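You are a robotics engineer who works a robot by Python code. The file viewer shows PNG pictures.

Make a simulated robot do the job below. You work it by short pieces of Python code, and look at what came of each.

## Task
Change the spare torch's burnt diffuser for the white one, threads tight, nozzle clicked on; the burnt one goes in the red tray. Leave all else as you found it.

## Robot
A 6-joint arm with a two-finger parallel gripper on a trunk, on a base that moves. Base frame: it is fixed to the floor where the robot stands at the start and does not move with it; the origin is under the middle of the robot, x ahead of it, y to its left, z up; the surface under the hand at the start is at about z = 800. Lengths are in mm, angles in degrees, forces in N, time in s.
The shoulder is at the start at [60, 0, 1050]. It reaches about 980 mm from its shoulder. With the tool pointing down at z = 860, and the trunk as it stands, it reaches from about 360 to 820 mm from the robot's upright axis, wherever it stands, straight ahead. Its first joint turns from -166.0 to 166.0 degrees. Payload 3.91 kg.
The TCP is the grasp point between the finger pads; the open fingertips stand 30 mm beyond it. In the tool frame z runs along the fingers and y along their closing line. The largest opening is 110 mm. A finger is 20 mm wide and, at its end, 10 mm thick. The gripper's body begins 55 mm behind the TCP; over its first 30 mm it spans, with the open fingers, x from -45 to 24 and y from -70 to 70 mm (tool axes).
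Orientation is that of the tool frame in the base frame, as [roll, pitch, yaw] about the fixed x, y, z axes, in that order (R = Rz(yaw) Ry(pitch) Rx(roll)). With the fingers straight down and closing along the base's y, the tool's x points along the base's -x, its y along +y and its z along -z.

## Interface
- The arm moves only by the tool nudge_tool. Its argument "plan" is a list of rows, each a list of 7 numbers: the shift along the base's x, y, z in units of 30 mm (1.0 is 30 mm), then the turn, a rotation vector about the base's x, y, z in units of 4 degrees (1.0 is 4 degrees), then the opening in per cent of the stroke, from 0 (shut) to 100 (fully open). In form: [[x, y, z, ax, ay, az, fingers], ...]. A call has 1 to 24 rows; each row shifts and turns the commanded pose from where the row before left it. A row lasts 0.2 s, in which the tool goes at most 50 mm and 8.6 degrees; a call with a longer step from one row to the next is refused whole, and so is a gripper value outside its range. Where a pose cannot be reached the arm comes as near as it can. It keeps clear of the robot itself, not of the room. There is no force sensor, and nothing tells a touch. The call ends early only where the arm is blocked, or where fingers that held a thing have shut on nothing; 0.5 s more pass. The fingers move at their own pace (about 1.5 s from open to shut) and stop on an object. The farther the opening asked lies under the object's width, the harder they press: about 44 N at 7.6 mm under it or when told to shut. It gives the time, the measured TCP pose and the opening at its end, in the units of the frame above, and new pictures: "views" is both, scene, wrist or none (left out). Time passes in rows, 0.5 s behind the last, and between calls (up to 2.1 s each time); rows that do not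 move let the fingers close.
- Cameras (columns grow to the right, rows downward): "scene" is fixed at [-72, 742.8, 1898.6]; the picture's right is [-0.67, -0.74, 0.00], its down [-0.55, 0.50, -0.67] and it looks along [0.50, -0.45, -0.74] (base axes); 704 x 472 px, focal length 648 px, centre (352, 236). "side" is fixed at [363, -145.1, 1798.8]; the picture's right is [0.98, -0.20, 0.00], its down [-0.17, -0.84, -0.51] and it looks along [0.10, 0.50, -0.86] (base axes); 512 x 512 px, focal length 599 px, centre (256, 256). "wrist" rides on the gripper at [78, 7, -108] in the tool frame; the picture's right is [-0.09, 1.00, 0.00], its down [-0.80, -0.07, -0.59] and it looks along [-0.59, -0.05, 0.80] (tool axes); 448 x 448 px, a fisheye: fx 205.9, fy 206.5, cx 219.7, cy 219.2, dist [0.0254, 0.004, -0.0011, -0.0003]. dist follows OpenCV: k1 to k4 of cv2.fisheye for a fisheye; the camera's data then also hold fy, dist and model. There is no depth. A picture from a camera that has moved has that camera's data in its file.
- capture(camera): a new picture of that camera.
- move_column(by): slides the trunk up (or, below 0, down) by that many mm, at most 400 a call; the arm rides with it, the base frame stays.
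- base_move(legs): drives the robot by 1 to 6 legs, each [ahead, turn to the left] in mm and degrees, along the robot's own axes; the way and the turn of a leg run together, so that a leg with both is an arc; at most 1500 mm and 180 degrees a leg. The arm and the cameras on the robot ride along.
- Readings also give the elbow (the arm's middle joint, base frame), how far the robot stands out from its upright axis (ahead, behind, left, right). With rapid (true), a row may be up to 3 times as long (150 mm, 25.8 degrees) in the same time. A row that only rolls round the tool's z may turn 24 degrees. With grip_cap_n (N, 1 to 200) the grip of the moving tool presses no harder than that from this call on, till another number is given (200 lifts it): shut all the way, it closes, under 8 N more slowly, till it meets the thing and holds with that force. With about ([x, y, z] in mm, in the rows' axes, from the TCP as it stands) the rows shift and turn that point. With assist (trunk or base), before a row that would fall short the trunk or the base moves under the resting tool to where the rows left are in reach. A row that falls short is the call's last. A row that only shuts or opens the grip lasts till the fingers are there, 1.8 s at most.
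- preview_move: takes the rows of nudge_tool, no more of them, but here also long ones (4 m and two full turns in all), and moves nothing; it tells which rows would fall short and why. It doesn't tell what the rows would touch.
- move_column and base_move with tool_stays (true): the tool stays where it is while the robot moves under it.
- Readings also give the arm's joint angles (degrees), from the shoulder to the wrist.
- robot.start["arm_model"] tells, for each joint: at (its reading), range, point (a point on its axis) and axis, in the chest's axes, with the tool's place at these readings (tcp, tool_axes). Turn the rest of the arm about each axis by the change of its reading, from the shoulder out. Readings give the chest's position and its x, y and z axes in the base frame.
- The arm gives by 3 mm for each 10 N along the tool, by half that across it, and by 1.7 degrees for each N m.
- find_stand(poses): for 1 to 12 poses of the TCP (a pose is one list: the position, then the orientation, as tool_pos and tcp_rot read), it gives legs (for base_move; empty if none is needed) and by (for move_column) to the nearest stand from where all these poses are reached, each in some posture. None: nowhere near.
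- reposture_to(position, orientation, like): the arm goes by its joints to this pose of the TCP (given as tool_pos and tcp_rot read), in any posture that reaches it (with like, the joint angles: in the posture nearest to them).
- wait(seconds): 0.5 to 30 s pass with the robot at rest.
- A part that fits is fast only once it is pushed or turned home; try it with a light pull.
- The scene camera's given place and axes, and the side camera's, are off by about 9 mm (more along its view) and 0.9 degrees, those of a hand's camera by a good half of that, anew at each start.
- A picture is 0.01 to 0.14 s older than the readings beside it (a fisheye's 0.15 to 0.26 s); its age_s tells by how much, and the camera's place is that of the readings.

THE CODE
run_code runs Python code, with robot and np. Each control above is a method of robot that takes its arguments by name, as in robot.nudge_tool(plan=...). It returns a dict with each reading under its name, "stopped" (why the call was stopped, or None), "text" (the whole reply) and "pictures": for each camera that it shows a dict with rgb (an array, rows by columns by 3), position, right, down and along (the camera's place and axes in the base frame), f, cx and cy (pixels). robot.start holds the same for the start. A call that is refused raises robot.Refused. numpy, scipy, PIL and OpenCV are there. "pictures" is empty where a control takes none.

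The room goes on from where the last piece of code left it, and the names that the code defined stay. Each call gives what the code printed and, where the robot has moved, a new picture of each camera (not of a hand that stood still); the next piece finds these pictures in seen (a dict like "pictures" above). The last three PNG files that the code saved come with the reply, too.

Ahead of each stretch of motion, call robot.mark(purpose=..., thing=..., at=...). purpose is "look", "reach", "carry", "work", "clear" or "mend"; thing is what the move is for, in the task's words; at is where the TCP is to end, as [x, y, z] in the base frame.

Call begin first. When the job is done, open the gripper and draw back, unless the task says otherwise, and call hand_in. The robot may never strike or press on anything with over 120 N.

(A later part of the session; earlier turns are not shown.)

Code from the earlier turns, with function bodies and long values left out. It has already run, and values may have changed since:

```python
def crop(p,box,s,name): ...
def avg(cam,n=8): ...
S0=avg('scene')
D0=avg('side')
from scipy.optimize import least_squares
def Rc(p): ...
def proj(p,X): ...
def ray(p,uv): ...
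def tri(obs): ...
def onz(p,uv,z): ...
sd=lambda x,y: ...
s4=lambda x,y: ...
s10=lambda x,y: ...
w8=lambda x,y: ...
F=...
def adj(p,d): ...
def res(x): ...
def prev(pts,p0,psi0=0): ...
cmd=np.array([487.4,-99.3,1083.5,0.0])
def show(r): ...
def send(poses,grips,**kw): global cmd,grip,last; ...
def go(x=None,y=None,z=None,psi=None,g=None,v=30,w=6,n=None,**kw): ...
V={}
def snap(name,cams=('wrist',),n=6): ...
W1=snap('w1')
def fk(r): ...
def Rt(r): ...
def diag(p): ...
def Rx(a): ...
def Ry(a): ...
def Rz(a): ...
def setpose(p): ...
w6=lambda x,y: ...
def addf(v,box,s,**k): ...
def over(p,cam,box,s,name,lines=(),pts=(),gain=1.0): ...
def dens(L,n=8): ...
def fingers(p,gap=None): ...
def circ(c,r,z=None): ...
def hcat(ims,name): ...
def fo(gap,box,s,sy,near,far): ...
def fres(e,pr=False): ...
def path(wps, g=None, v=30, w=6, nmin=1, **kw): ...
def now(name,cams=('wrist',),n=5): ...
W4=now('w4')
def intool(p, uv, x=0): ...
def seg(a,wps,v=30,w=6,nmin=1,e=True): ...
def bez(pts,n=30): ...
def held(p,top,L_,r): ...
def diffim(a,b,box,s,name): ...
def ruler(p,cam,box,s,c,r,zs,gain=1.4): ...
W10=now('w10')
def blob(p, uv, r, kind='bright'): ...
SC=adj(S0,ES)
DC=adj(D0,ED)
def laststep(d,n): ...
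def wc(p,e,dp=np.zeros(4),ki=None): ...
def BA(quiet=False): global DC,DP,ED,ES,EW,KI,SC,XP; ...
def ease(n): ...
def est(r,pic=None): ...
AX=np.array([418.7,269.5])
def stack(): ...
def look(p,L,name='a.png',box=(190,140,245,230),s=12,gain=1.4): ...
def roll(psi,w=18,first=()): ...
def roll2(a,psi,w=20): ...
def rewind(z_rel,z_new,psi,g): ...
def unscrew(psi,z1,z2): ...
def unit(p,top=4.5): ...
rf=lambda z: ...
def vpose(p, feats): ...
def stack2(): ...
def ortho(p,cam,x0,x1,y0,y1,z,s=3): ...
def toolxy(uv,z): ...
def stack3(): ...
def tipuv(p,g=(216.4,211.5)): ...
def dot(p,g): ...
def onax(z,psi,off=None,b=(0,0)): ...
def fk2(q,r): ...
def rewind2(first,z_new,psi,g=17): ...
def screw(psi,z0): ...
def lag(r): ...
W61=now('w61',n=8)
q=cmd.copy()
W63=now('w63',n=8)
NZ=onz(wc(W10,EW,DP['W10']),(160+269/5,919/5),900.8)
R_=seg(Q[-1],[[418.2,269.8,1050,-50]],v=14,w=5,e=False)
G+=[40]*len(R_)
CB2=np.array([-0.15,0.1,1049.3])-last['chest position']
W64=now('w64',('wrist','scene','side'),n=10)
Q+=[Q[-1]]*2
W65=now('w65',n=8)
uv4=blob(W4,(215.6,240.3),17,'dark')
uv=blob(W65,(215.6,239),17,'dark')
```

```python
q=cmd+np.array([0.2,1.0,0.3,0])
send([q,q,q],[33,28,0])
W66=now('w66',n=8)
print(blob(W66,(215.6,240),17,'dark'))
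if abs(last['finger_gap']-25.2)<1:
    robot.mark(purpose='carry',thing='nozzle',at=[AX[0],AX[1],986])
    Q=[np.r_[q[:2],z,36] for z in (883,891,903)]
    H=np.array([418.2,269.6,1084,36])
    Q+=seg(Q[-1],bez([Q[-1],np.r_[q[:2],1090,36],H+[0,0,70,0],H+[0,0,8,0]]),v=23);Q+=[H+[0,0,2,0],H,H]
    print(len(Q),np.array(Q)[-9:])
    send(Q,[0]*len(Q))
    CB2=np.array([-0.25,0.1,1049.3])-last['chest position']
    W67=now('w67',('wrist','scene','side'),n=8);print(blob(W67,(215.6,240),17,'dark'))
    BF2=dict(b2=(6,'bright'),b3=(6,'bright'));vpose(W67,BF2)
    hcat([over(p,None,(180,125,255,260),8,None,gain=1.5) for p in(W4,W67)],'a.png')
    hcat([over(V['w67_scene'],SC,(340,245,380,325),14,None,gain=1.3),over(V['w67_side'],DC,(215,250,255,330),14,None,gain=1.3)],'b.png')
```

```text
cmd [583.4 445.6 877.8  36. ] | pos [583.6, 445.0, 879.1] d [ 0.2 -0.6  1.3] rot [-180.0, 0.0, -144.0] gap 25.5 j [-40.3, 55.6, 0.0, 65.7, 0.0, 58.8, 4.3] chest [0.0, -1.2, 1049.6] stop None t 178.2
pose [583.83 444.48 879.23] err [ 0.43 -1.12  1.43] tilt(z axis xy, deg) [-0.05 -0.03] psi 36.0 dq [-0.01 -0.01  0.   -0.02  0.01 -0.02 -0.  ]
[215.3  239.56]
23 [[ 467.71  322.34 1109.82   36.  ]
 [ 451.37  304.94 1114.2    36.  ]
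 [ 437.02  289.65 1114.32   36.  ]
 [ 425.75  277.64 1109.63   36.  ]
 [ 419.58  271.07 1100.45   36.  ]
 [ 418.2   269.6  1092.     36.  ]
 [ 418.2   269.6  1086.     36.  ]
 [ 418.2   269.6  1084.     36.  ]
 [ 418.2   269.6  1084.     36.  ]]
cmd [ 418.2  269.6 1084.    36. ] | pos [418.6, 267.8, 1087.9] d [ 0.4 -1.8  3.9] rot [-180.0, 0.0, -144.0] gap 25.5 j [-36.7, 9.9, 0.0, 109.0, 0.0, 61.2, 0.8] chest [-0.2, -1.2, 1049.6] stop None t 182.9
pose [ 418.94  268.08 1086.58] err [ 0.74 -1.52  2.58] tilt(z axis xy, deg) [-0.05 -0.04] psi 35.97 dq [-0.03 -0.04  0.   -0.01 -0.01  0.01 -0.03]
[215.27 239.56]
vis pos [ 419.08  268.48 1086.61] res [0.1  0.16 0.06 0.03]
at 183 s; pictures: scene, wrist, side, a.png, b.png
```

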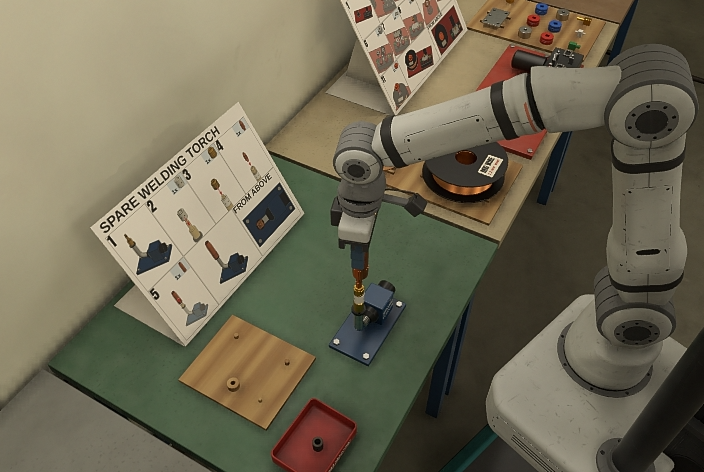

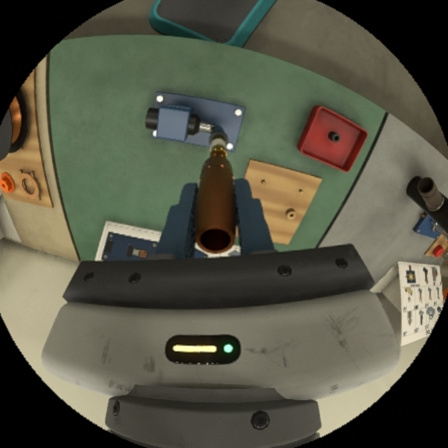

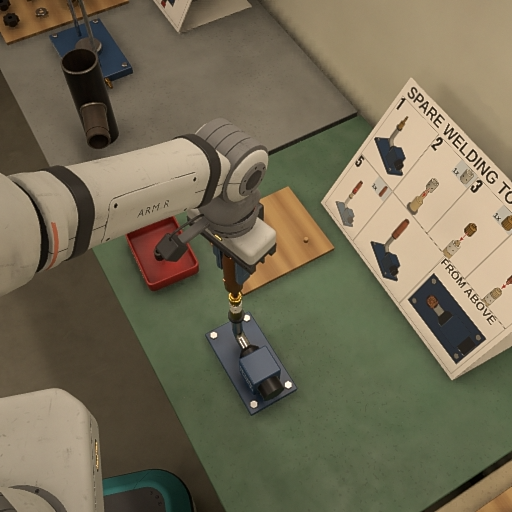

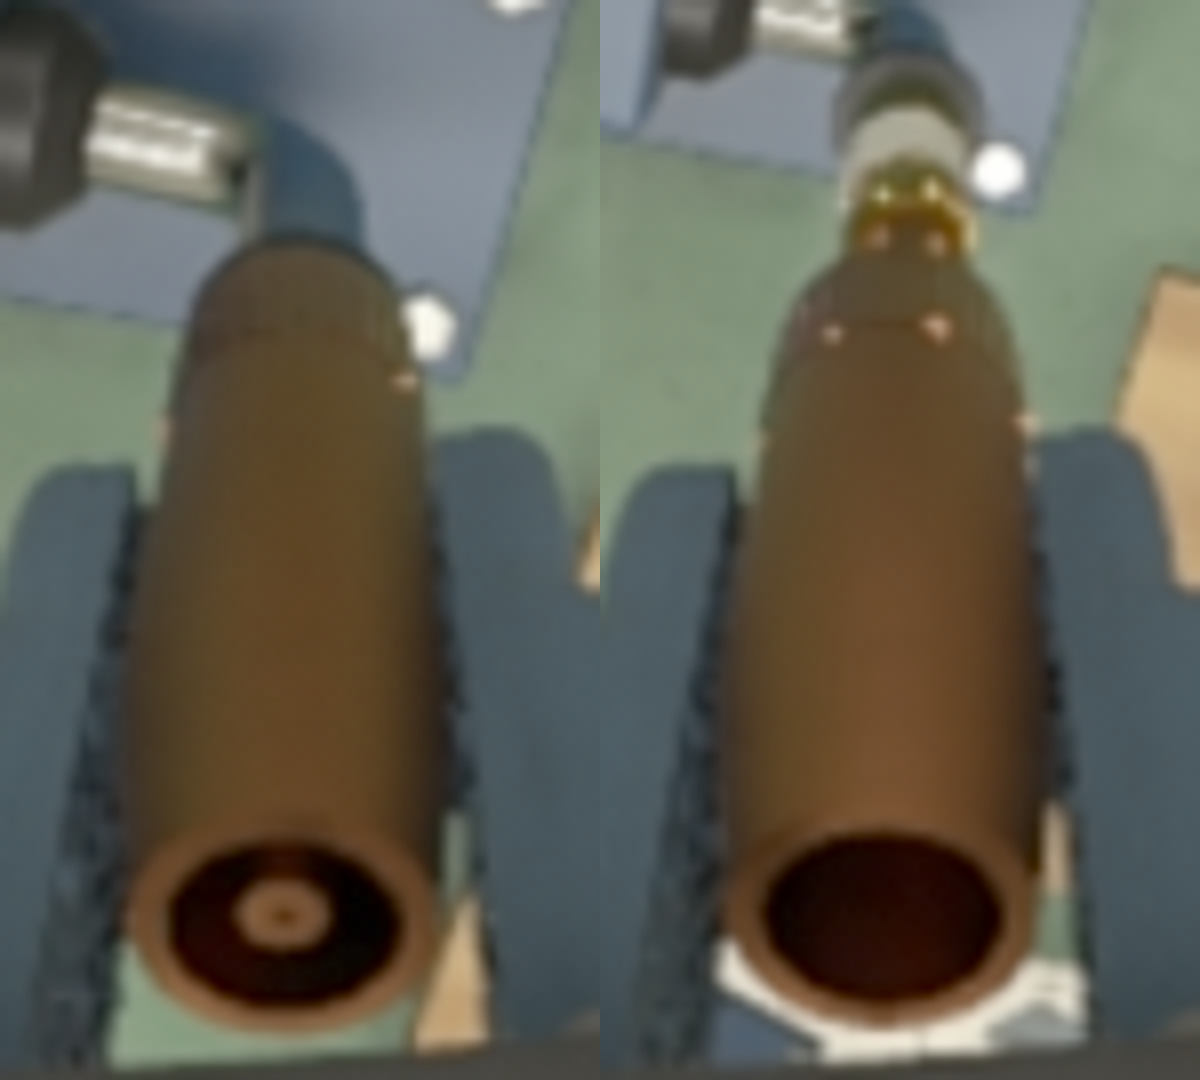

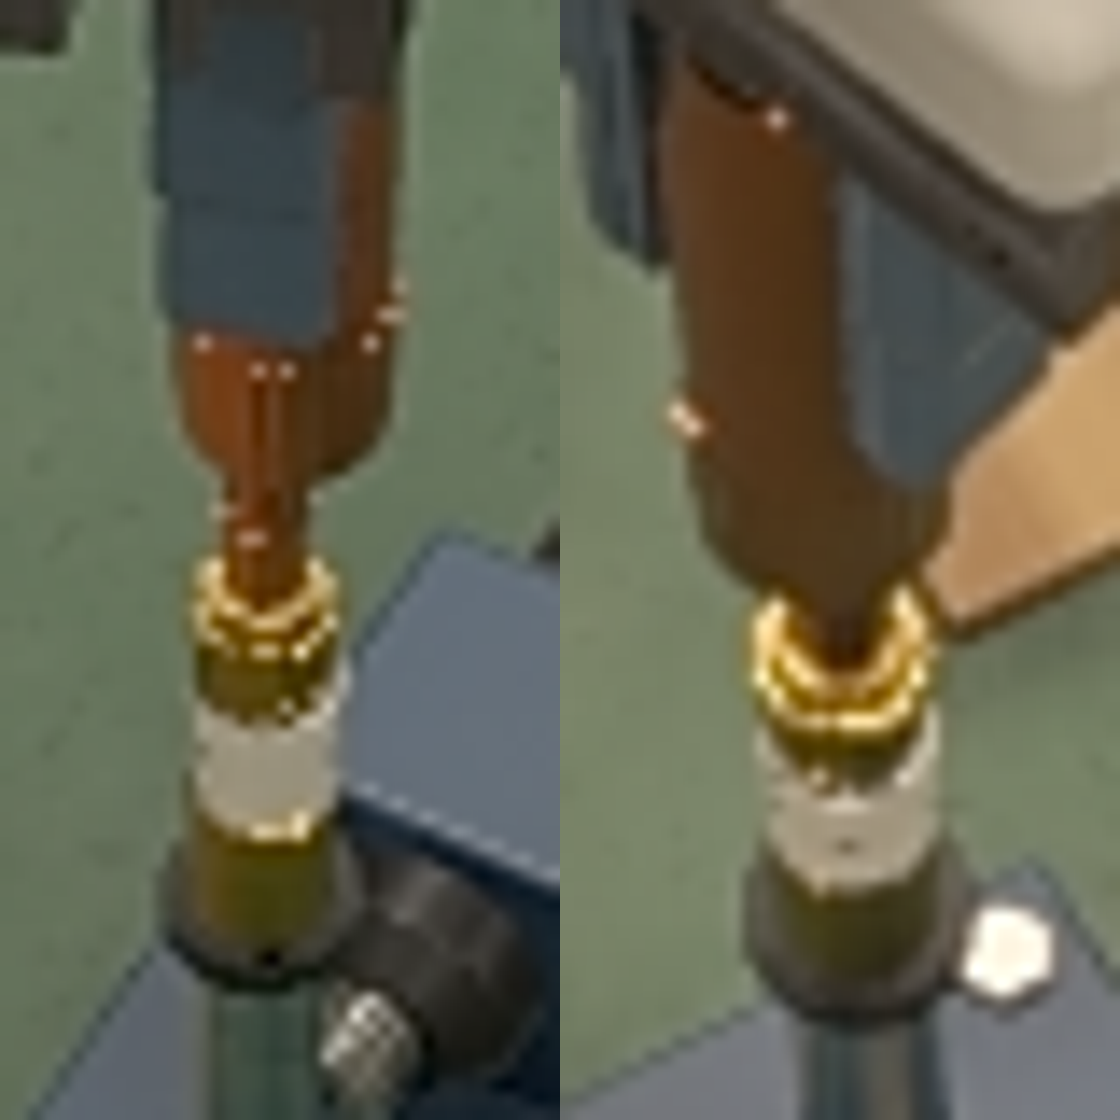

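```python
Q=seg(cmd,[[417.9,270.4,1078,36],[417.9,270.4,1052,36]],v=7);Q+=[Q[-1]]
send(Q,[0]*len(Q))
W68=now('w68',n=8);vp=vpose(W68,BF2);print(blob(W68,(215.6,240),17,'dark'))
print('bottom',vp+W68['tR']@[0,-0.1,70])
hcat([over(p,None,(180,125,255,260),8,None,gain=1.5) for p in(W67,W68)],'a.png')
```

```text
cmd [ 417.9  270.4 1052.    36. ] | pos [420.0, 270.3, 1054.0] d [ 2.1 -0.1  2. ] rot [-180.0, -0.1, -144.0] gap 25.5 j [-36.9, 12.1, 0.0, 111.5, 0.0, 56.6, 0.9] chest [0.1, -1.1, 1049.6] stop None t 184.2
pose [ 419.66  270.14 1054.28] err [ 1.76 -0.26  2.28] tilt(z axis xy, deg) [-0.14 -0.12] psi 36.01 dq [-0.   -0.01  0.   -0.01 -0.02 -0.02  0.  ]
vis pos [ 419.45  270.16 1054.4 ] res [ 0.21  0.07 -0.17 -0.14]
[215.3  239.56]
bottom [419.35 269.93 984.4 ]
at 184 s; pictures: scene, wrist, side, a.png
```

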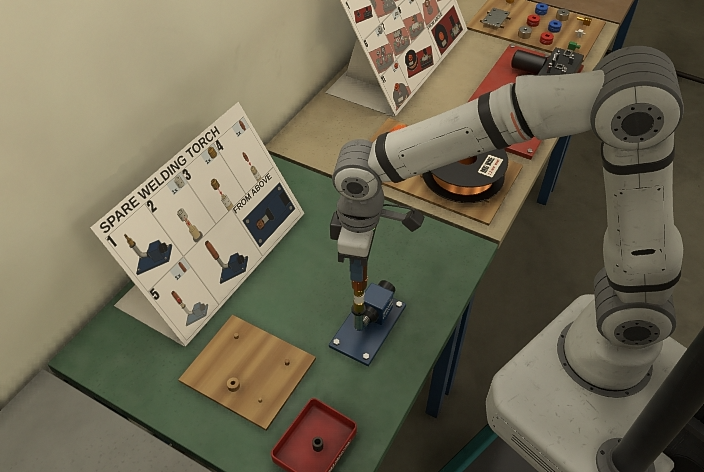

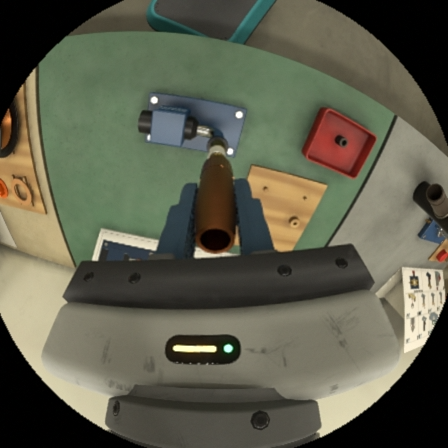

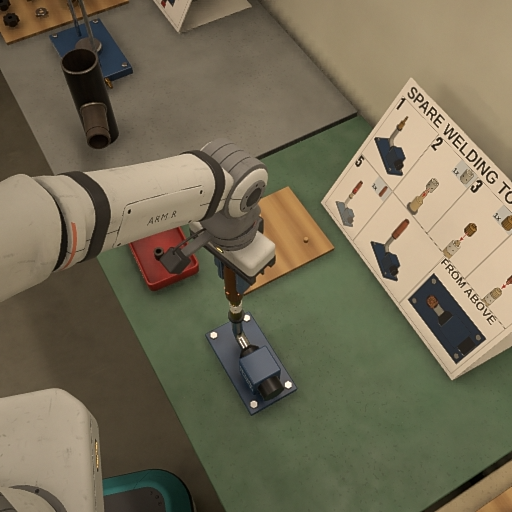

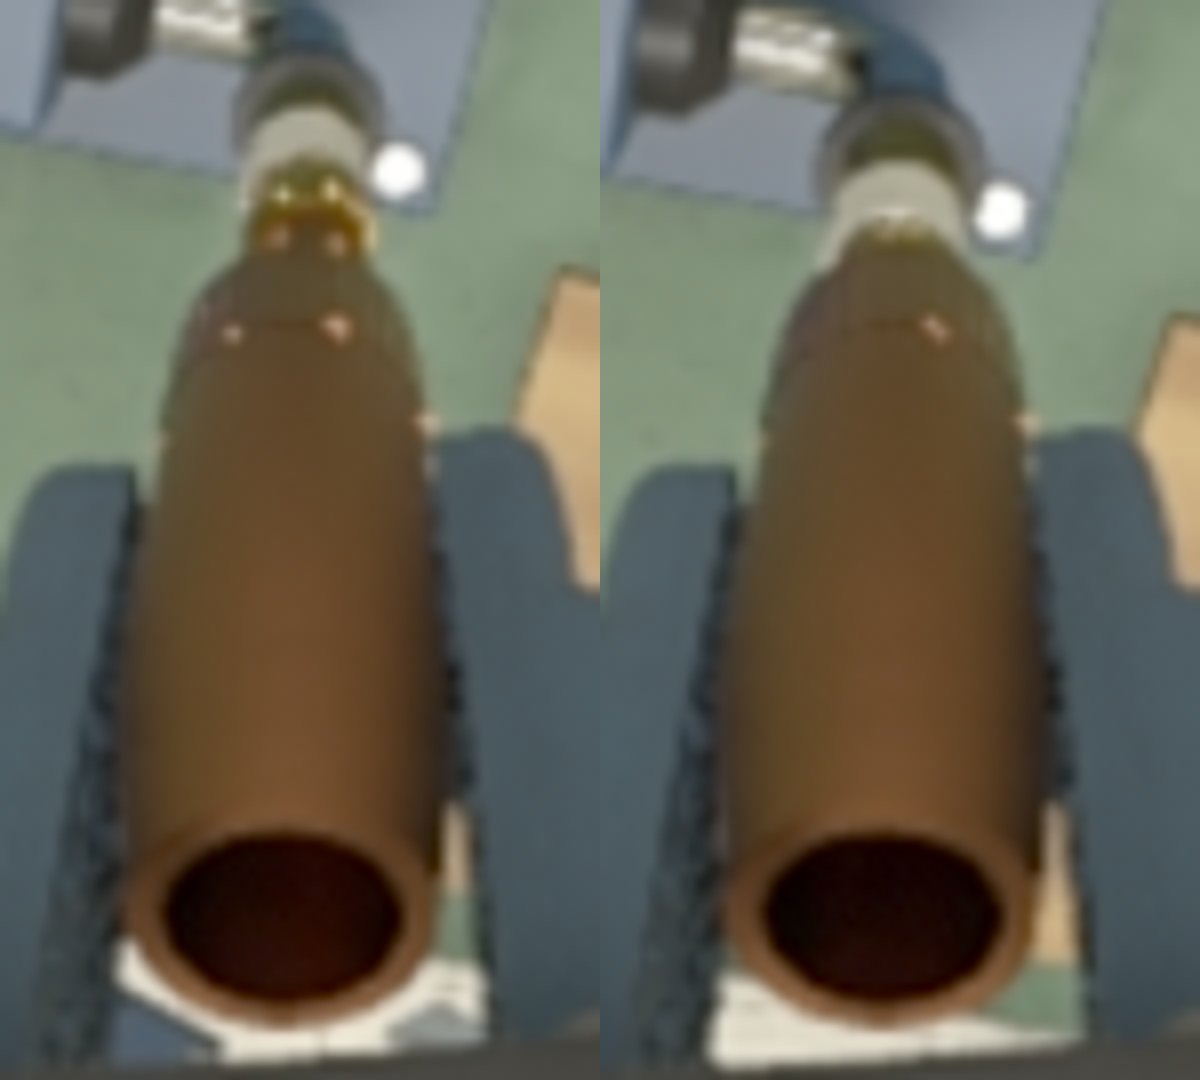

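```python
xy=np.array([417.2,269.8])
for zt in (1024,1003):
    Q=seg(cmd,[np.r_[xy,cmd[2]-2,36],np.r_[xy,zt,36]],v=4.5,e=False)
    send(Q,[0]*len(Q))
    Wk=now('w69',n=5);vp=vpose(Wk,BF2);uv=blob(Wk,(215.6,240),17,'dark');b=vp+Wk['tR']@[0,-0.1,70];print(uv,'bottom',b)
    if Wk['tp'][2]-cmd[2]>4 or abs(uv[1]-239.56)>0.8:print('CAUGHT');break
    xy=xy+0.6*np.clip(AX-b[:2],-1,1)
W69=Wk
hcat([over(p,None,(180,125,255,260),8,None,gain=1.5) for p in(W68,W69)],'a.png')
```

```text
cmd [ 417.2  269.8 1024.    36. ] | pos [419.6, 270.0, 1026.4] d [2.4 0.2 2.4] rot [-179.9, 0.1, -144.0] gap 25.5 j [-37.0, 13.9, 0.0, 113.8, -0.1, 52.3, 1.2] chest [0.1, -1.3, 1049.5] stop None t 186.2
pose [ 418.76  270.1  1027.09] err [1.56 0.3  3.09] tilt(z axis xy, deg) [ 0.05 -0.06] psi 35.9 dq [-0.02 -0.    0.   -0.   -0.01 -0.01 -0.02]
vis pos [ 418.59  270.25 1027.04] res [ 0.03 -0.04  0.08 -0.  ]
[215.31 239.62] bottom [418.71 270.1  957.04]
cmd [ 417.19  269.44 1003.     36.  ] | pos [419.5, 269.5, 1007.5] d [2.31 0.06 4.5 ] rot [-180.0, 0.1, -144.0] gap 25.5 j [-36.9, 15.6, 0.0, 115.2, 0.0, 49.2, 0.9] chest [0.2, -1.1, 1049.6] stop None t 187.5
pose [ 419.48  269.71 1006.42] err [2.28 0.27 3.42] tilt(z axis xy, deg) [0.02 0.  ] psi 35.98 dq [ 0.02 -0.03  0.   -0.01 -0.02 -0.01  0.01]
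vis pos [ 419.74  270.03 1006.63] res [ 0.17  0.24 -0.13 -0.03]
[215.32 239.59] bottom [419.82 269.95 936.63]
at 187 s; pictures: scene, wrist, side, a.png
```

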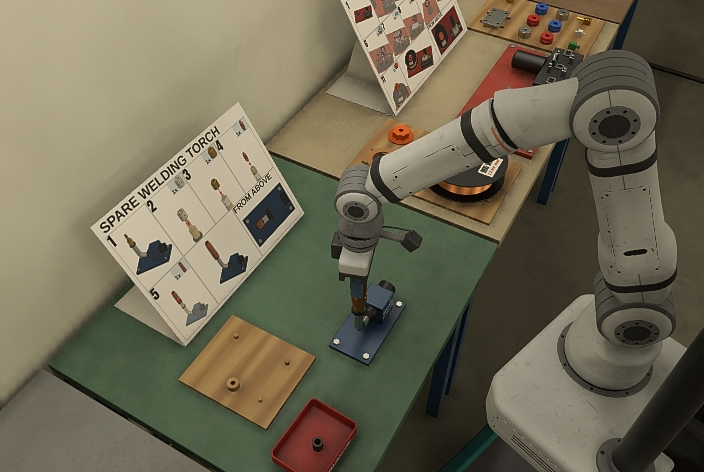

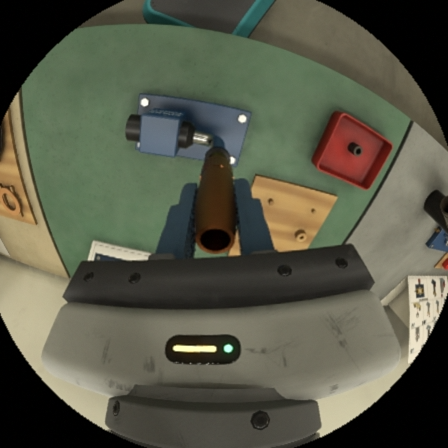

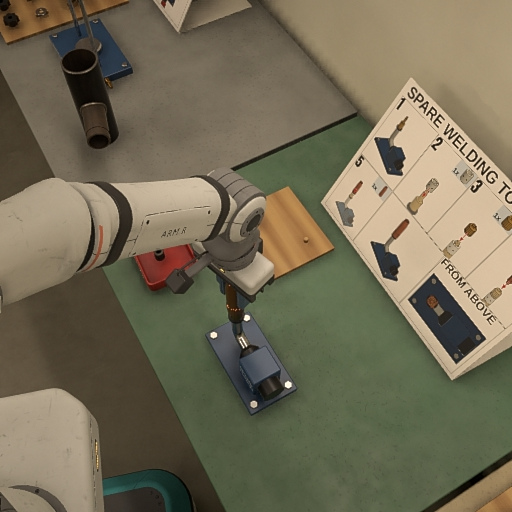

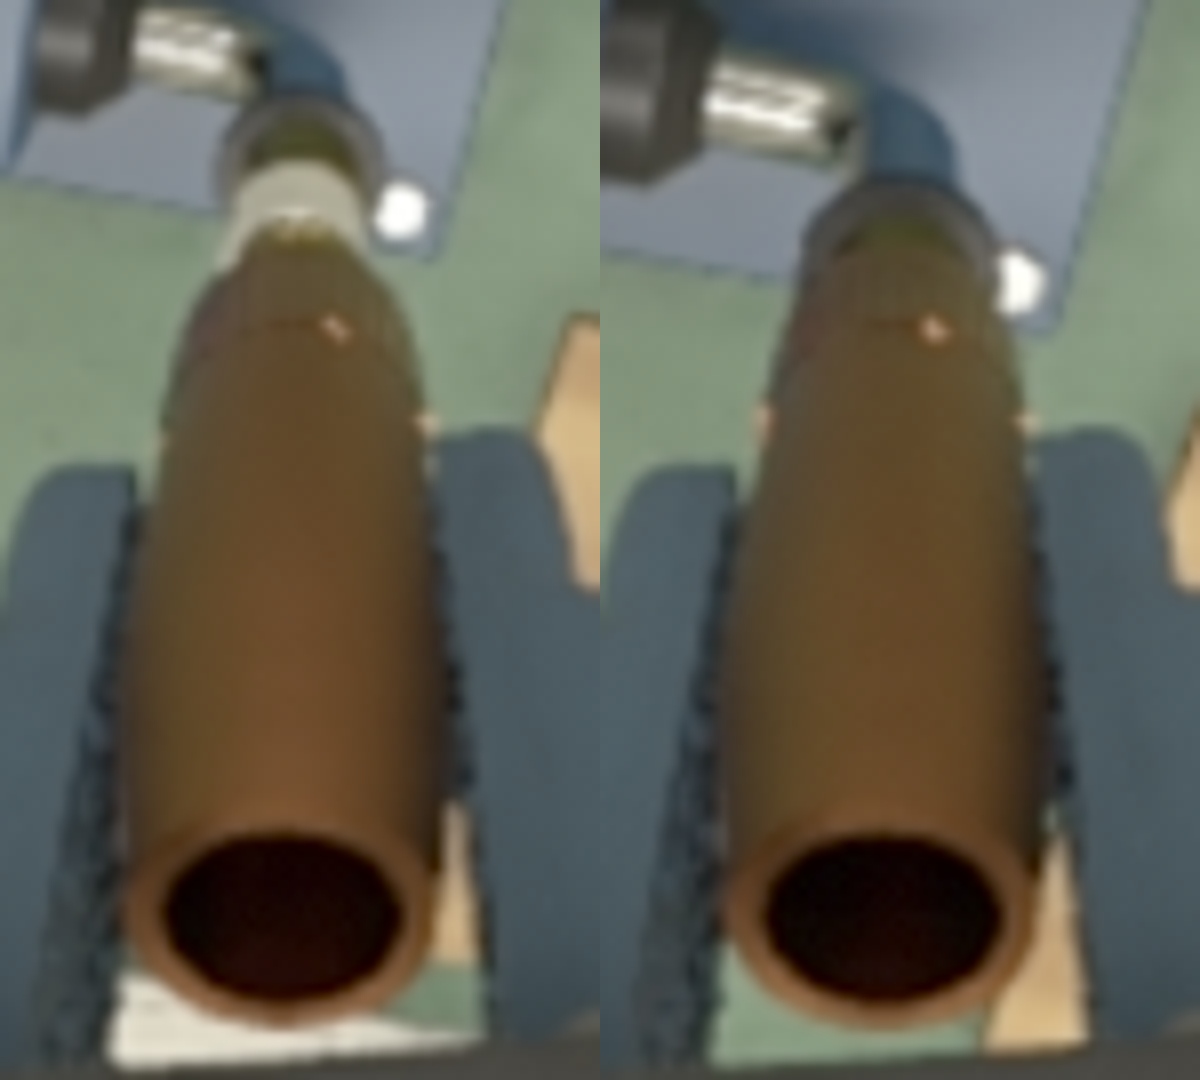

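```python
robot.mark(purpose='work',thing='nozzle',at=[AX[0],AX[1],986.5])
Q=[np.r_[xy,z,36] for z in (1000,996,992,988,985,982,979,976.5,976.5)]
send(Q,[0]*len(Q))
W70=now('w70',n=8);vp=vpose(W70,BF2);print(blob(W70,(215.6,240),17,'dark'))
hcat([over(p,None,(180,125,255,260),8,None,gain=1.5) for p in(W4,W70)],'a.png')
```

```text
cmd [416.59 269.17 976.5   36.  ] | pos [419.6, 269.4, 984.4] d [3.01 0.23 7.9 ] rot [179.9, 0.5, -144.1] gap 25.5 j [-36.8, 17.4, 0.0, 116.7, 0.2, 45.4, 0.8] chest [-0.5, -1.3, 1049.7] stop None t 189.3
pose [419.27 269.84 984.59] err [2.68 0.67 8.09] tilt(z axis xy, deg) [0.33 0.4 ] psi 35.91 dq [-0.01  0.01  0.    0.01 -0.02  0.   -0.03]
vis pos [419.6  270.02 984.63] res [-0.02  0.1   0.02  0.06]
[215.3  239.44]
at 189 s; pictures: scene, wrist, side, a.png
```

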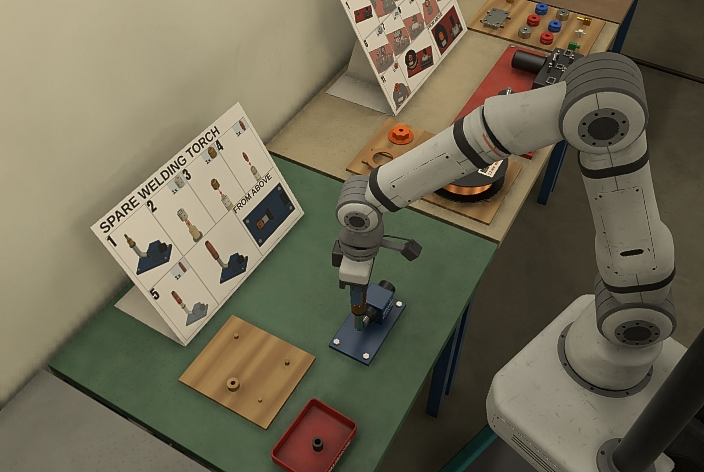

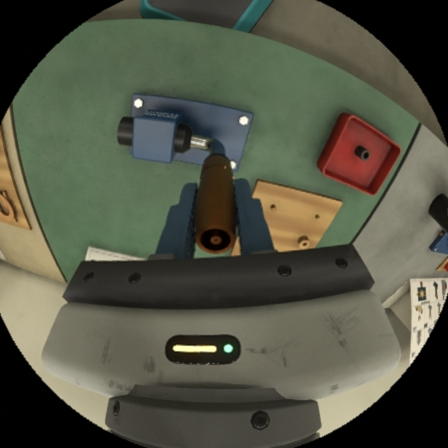

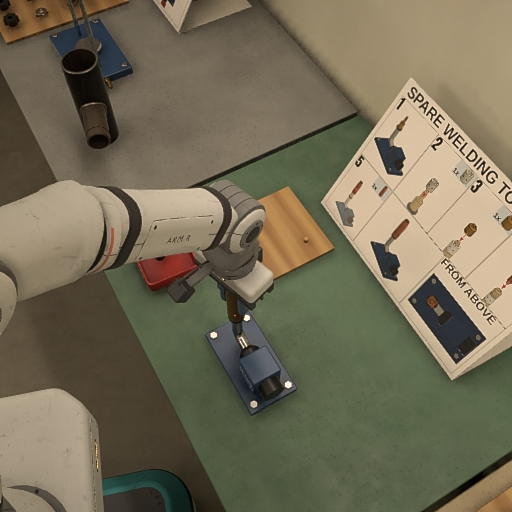

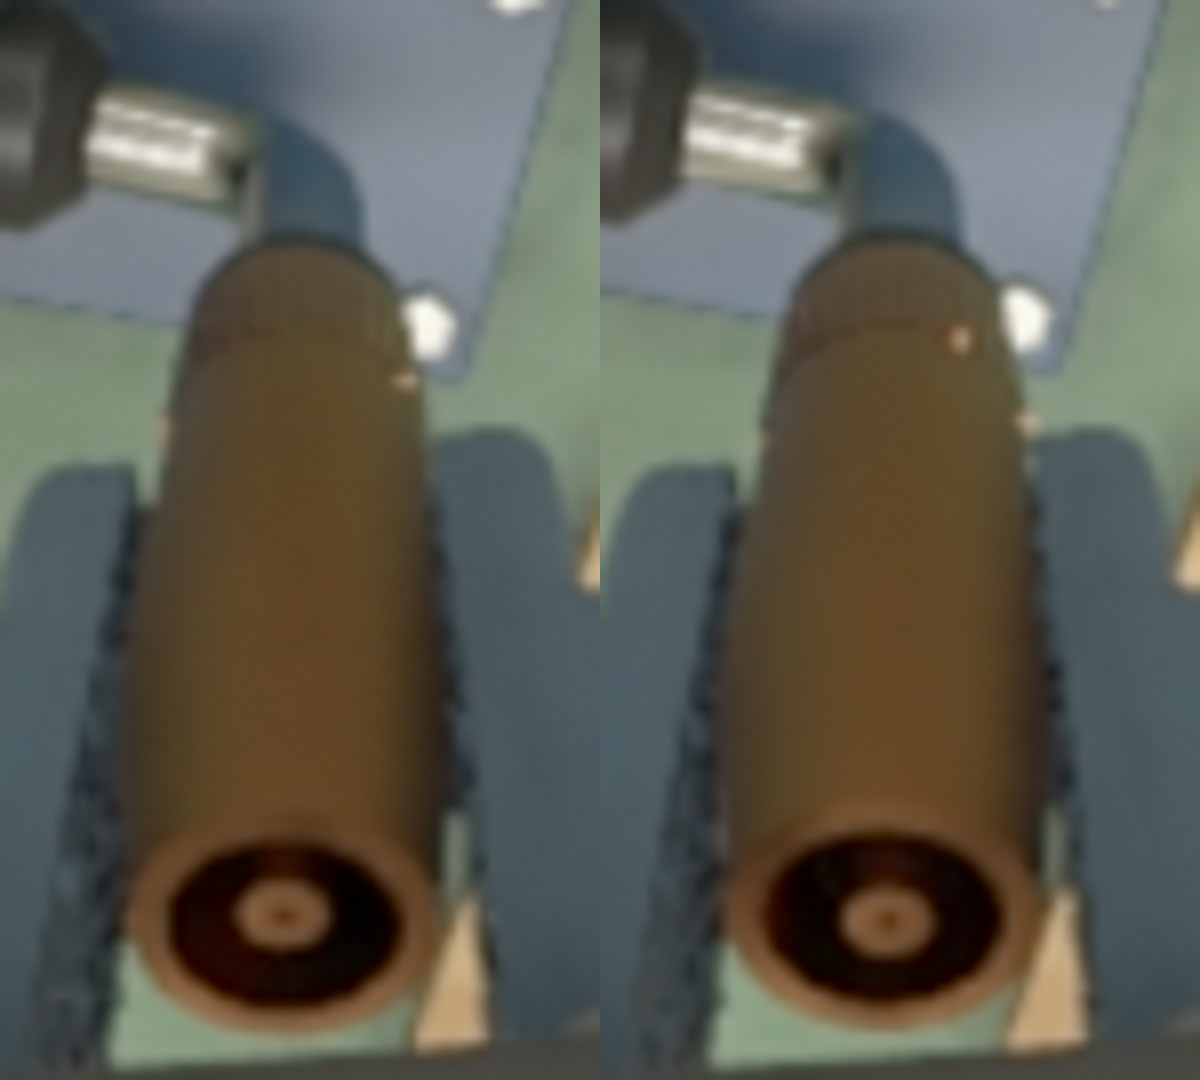

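```python
Q=[np.r_[417.0,269.4,z,36] for z in (980,983.5,986,988,988)]
send(Q,[0]*len(Q))
W71=now('w71',n=8);vp=vpose(W71,BF2);print(blob(W71,(215.6,240),17,'dark'))
hcat([over(p,None,(180,125,255,260),8,None,gain=1.5) for p in(W4,W71)],'a.png')
```

```text
cmd [417.  269.4 988.   36. ] | pos [419.8, 269.8, 984.7] d [ 2.8  0.4 -3.3] rot [-179.9, 0.0, -144.0] gap 25.5 j [-37.0, 17.3, 0.0, 116.6, -0.2, 45.9, 1.2] chest [0.7, 0.6, 1048.9] stop None t 190.4
pose [419.3  271.26 984.44] err [ 2.3   1.86 -3.56] tilt(z axis xy, deg) [ 0.15 -0.06] psi 35.96 dq [ 0.02 -0.02 -0.    0.02 -0.01  0.04 -0.03]
vis pos [419.58 270.74 984.54] res [-0.13  0.1  -0.16 -0.1 ]
[215.32 239.73]
at 190 s; pictures: scene, wrist, side, a.png
```

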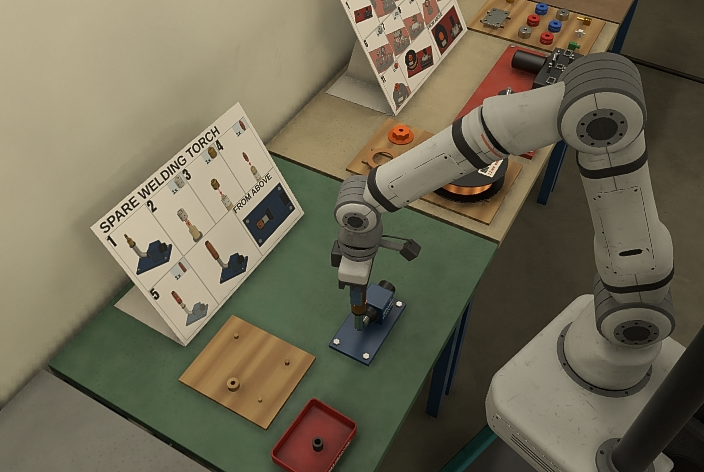

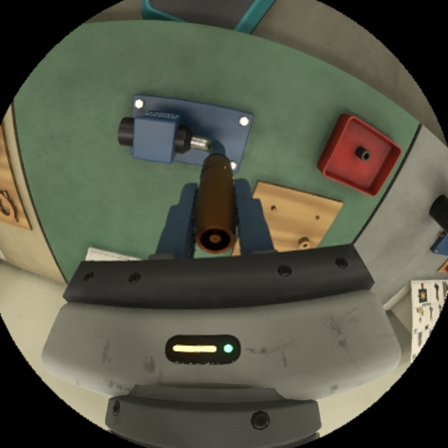

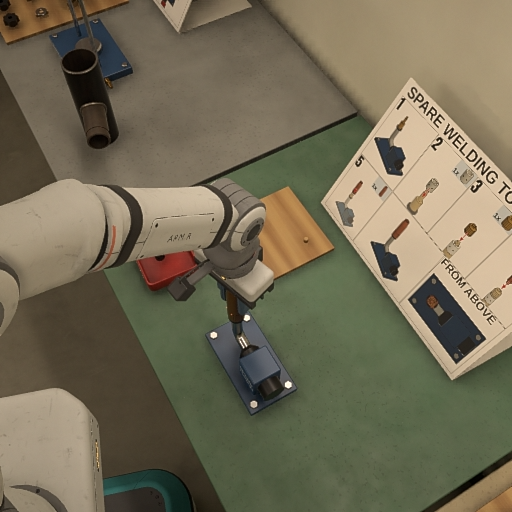

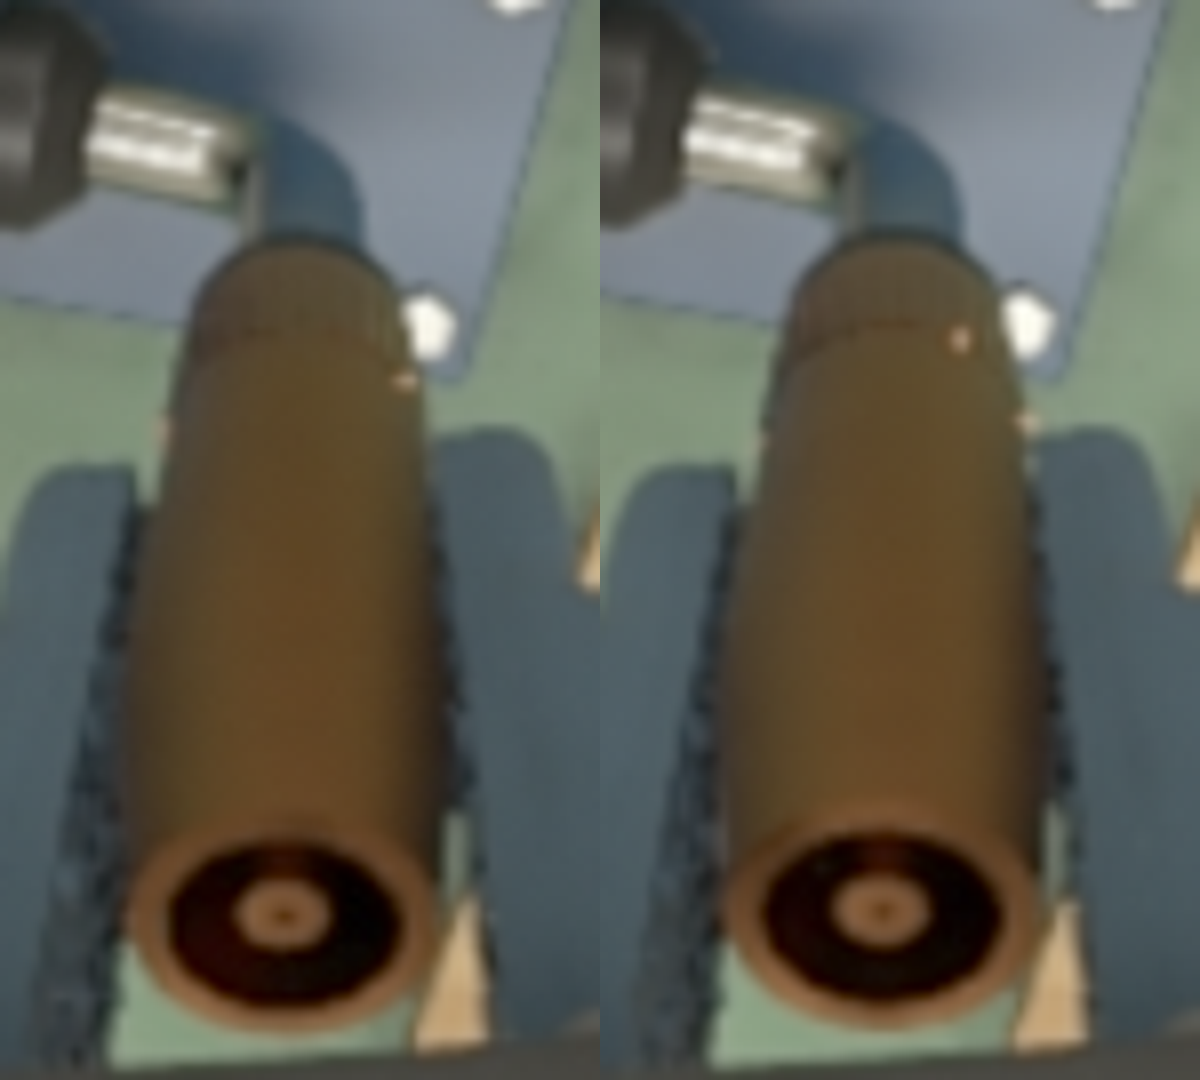

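```python
robot.mark(purpose='clear',thing='nozzle',at=[430,190,1110])
Q=[np.array([417.3,269.4,983.5,36])]*3;G=[0,0,45]
R_=seg(Q[-1],[[417.3,269.4,1055,36]],v=18,e=False);Q+=R_;G+=[80]*len(R_)
R_=seg(Q[-1],bez([Q[-1],[417.3,269.4,1105,36],[430,190,1110,28]]),v=18);Q+=R_;G+=[100]*len(R_)
send(Q,G)
snap('end',('scene','side'),10);SE=V['end_scene'];DE=V['end_side']
hcat([over(p,None,(340,265,380,330),9,None,gain=1.3) for p in(S0,SE)]+[over(p,None,(215,272,255,337),9,None,gain=1.3) for p in(D0,DE)],'a.png')
diffim(S0,SE,(160,250,420,472),2,'b.png')
print([blob(p,(359,277),9) for p in(S0,SE)])
```

```text
cmd [ 430.  190. 1110.   28.] | pos [430.4, 188.8, 1113.5] d [ 0.4 -1.2  3.5] rot [-180.0, 0.2, -151.8] gap 110.1 j [-27.1, 4.0, 0.0, 111.9, -0.1, 63.9, -1.0] chest [0.5, -0.8, 1049.6] stop None t 194.2
[array([359.06, 276.92]), array([359.89, 276.93])]
at 194 s; pictures: scene, wrist, side, a.png, b.png
```

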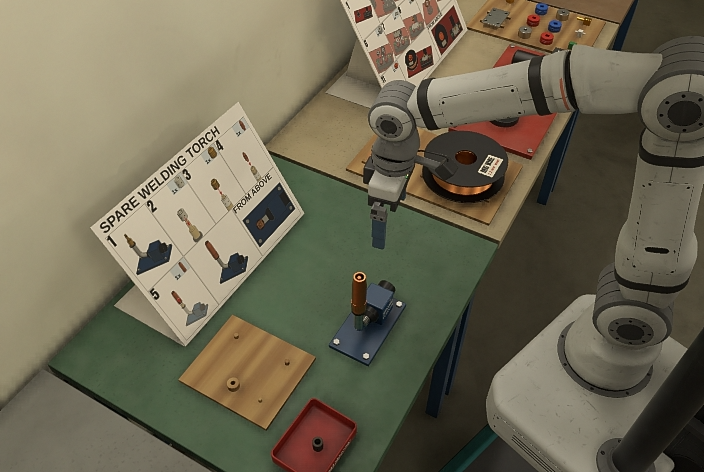

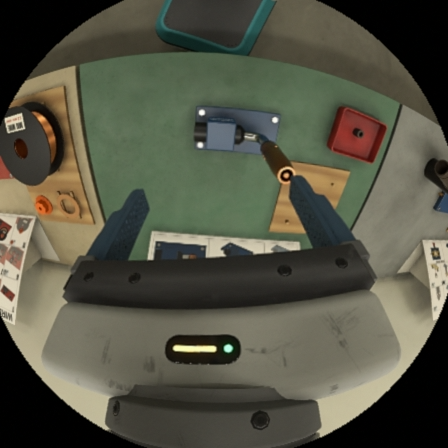

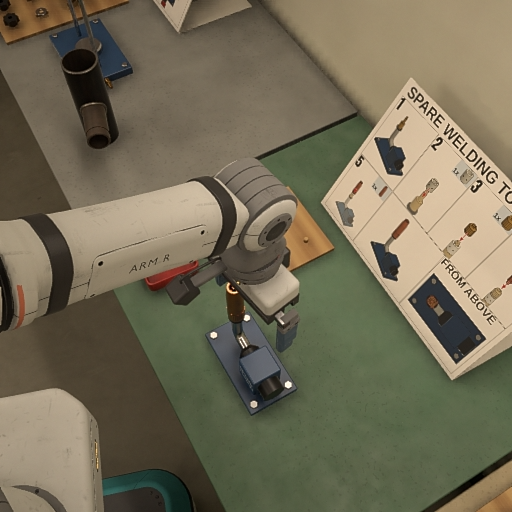

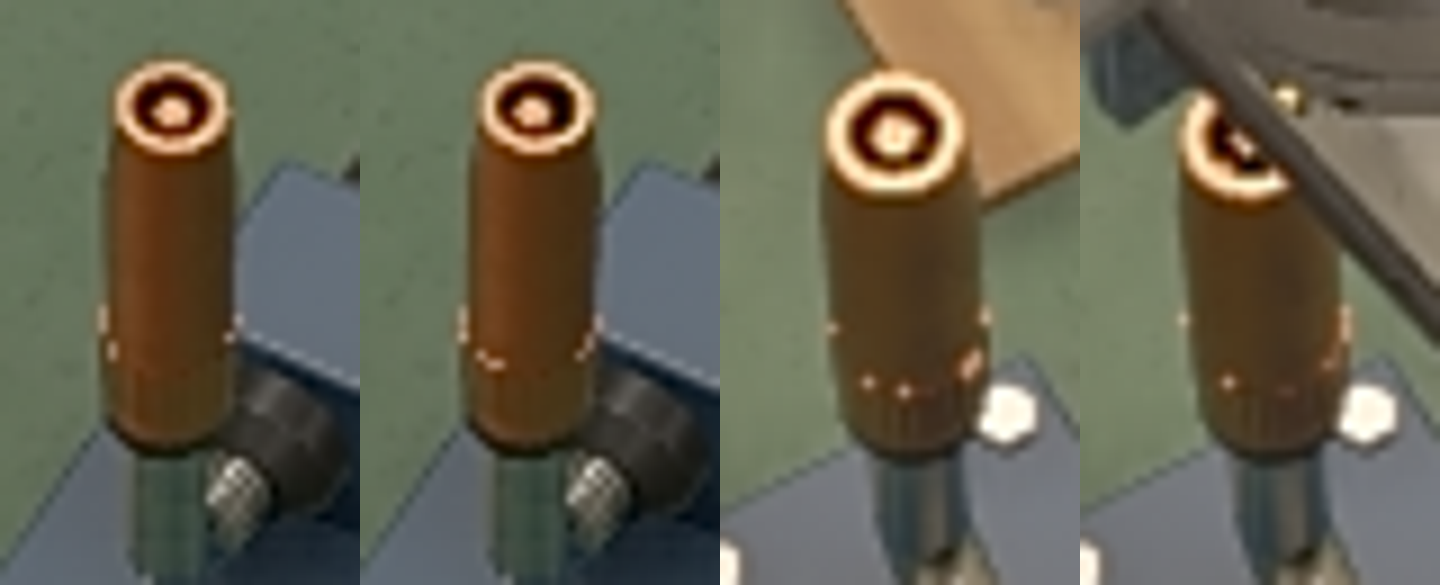

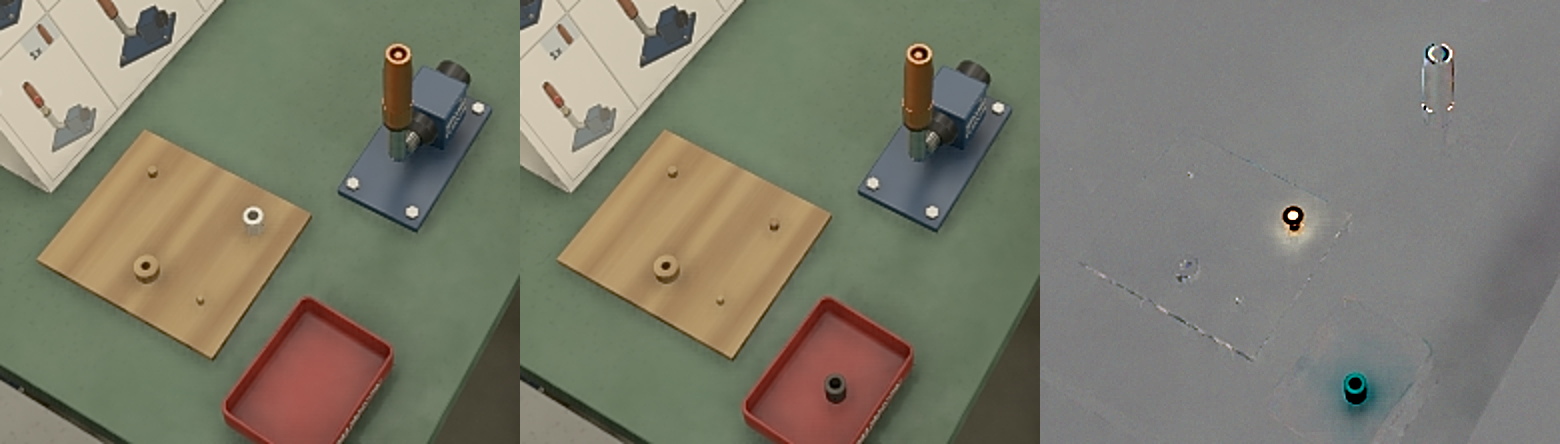

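```python
from scipy.ndimage import map_coordinates,gaussian_filter
def reg(A,B,c,r0,r1,mask=None):
    a=gaussian_filter(np.asarray(A['rgb'])[...,1],0.6);b=gaussian_filter(np.asarray(B['rgb'])[...,1],0.6)
    Y,X=np.mgrid[:a.shape[0],:a.shape[1]];dx=X+.5-c[0];dy=Y+.5-c[1];R=np.hypot(dx,dy/0.82);m=(R>r0)&(R<r1)
    if mask:m&=mask(dx,dy)
    f=lambda d:map_coordinates(b,[Y[m]+d[1],X[m]+d[0]],order=3)*d[2]+d[3]-a[m]
    s=least_squares(f,[0.1,0.1,1,0],loss='soft_l1',f_scale=5);return s.x[:2],np.abs(s.fun).mean()
cs=np.array(F['noz']['S']);cd=np.array(F['noz']['D'])
ds,e1=reg(S0,SE,cs,3.9,8);dd,e2=reg(D0,DE,cd,4.3,9,lambda x,y:y>0.9*x+4)
print(ds,e1,dd,e2)
print(tri([(SC,cs+ds),(DC,cd+dd)])[0]-tri([(SC,cs),(DC,cd)])[0],tri([(SC,cs+ds),(DC,cd+dd)])[1],tri([(SC,cs),(DC,cd)])[1])
WE=now('wend',n=10)
hcat([over(W1,None,(285,145,340,210),11,None,gain=1.4),over(WE,None,(250,130,305,195),11,None,gain=1.4)],'a.png')
```

```text
[ 0.53 -0.01] 3.951582452168088 [-0.43  0.37] 7.222185111346553
[-0.73 -0.58  0.21] [0.01 0.01] [0.02 0.02]
pose [ 430.91  189.63 1113.11] err [ 0.91 -0.37  3.11] tilt(z axis xy, deg) [ 0.21 -0.  ] psi 28.18 dq [ 0.01 -0.   -0.    0.01 -0.01 -0.   -0.03]
at 194 s; pictures: a.png
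```

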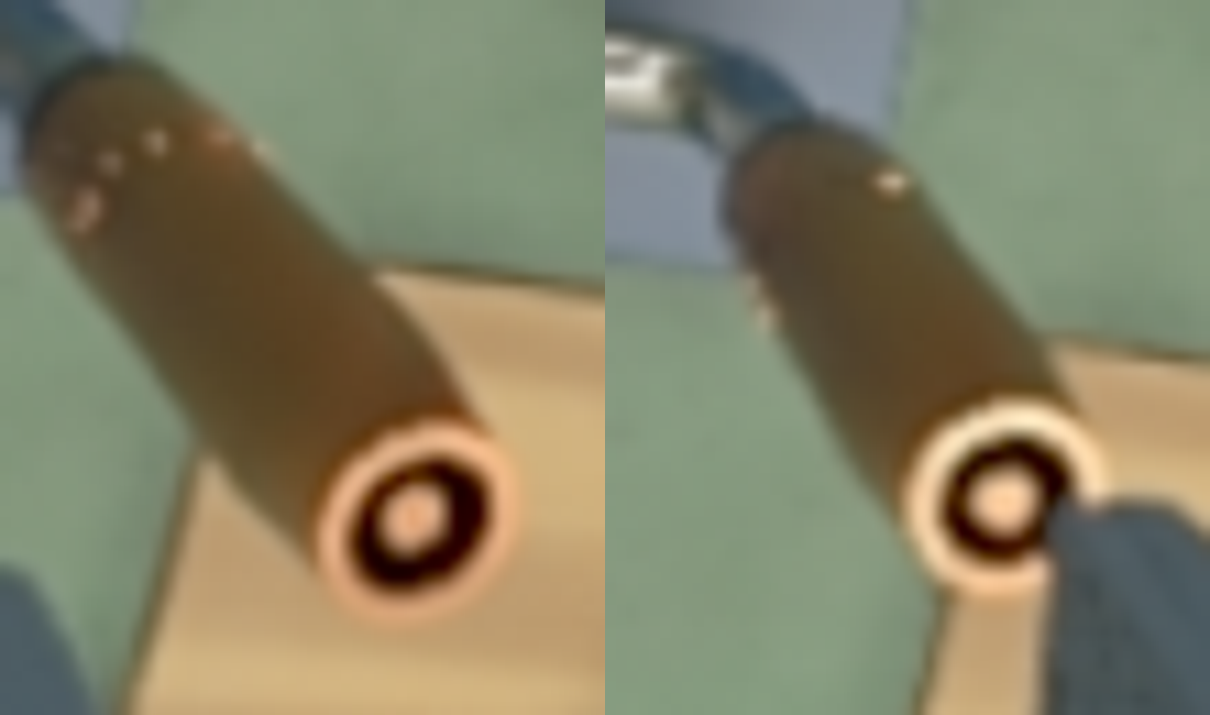

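```python
def edges(p,y0,y1,xc):
    a=np.asarray(p['rgb'])[y0:y1].mean(0);g=a[:,1]*0.6+a[:,2]*0.4;out=[]
    for sg in(-1,1):
        xs=np.arange(xc+sg*4,xc+sg*13,sg);v=g[xs];lo=v[:4].min();hi=np.median(v[-3:]);t=(lo+hi)/2
        i=[k for k in range(int(np.argmin(v[:4])),len(v)-1) if v[k]<t<=v[k+1]]
        out.append(xs[i[0]]+0.5+sg*(t-v[i[0]])/(v[i[0]+1]-v[i[0]]) if i else np.nan)
    return np.array(out)
for y in range(284,315,4):print('S',y,edges(SE,y,y+4,358)-edges(S0,y,y+4,358))
for y in range(292,318,4):print('D',y,edges(DE,y,y+4,235)-edges(D0,y,y+4,235))
```

```text
S 284 [0.58 0.61]
S 288 [0.57 0.44]
S 292 [0.29 0.38]
S 296 [0.02 0.09]
S 300 [ 0.07 -0.24]
S 304 [-0.01 -1.12]
S 308 [ 0.04 -0.04]
S 312 [-0.01 -2.13]
D 292 [-0.19  2.23]
D 296 [-0.25 -2.69]
D 300 [-0.2  -0.86]
D 304 [ 0.02 -0.03]
D 308 [-0.38 -1.02]
D 312 [-0.04 -0.05]
D 316 [-0.1  -0.04]
at 194 s; pictures: none, as the robot has not moved
```

Request:
hand_in()

```text
Handed in.
```

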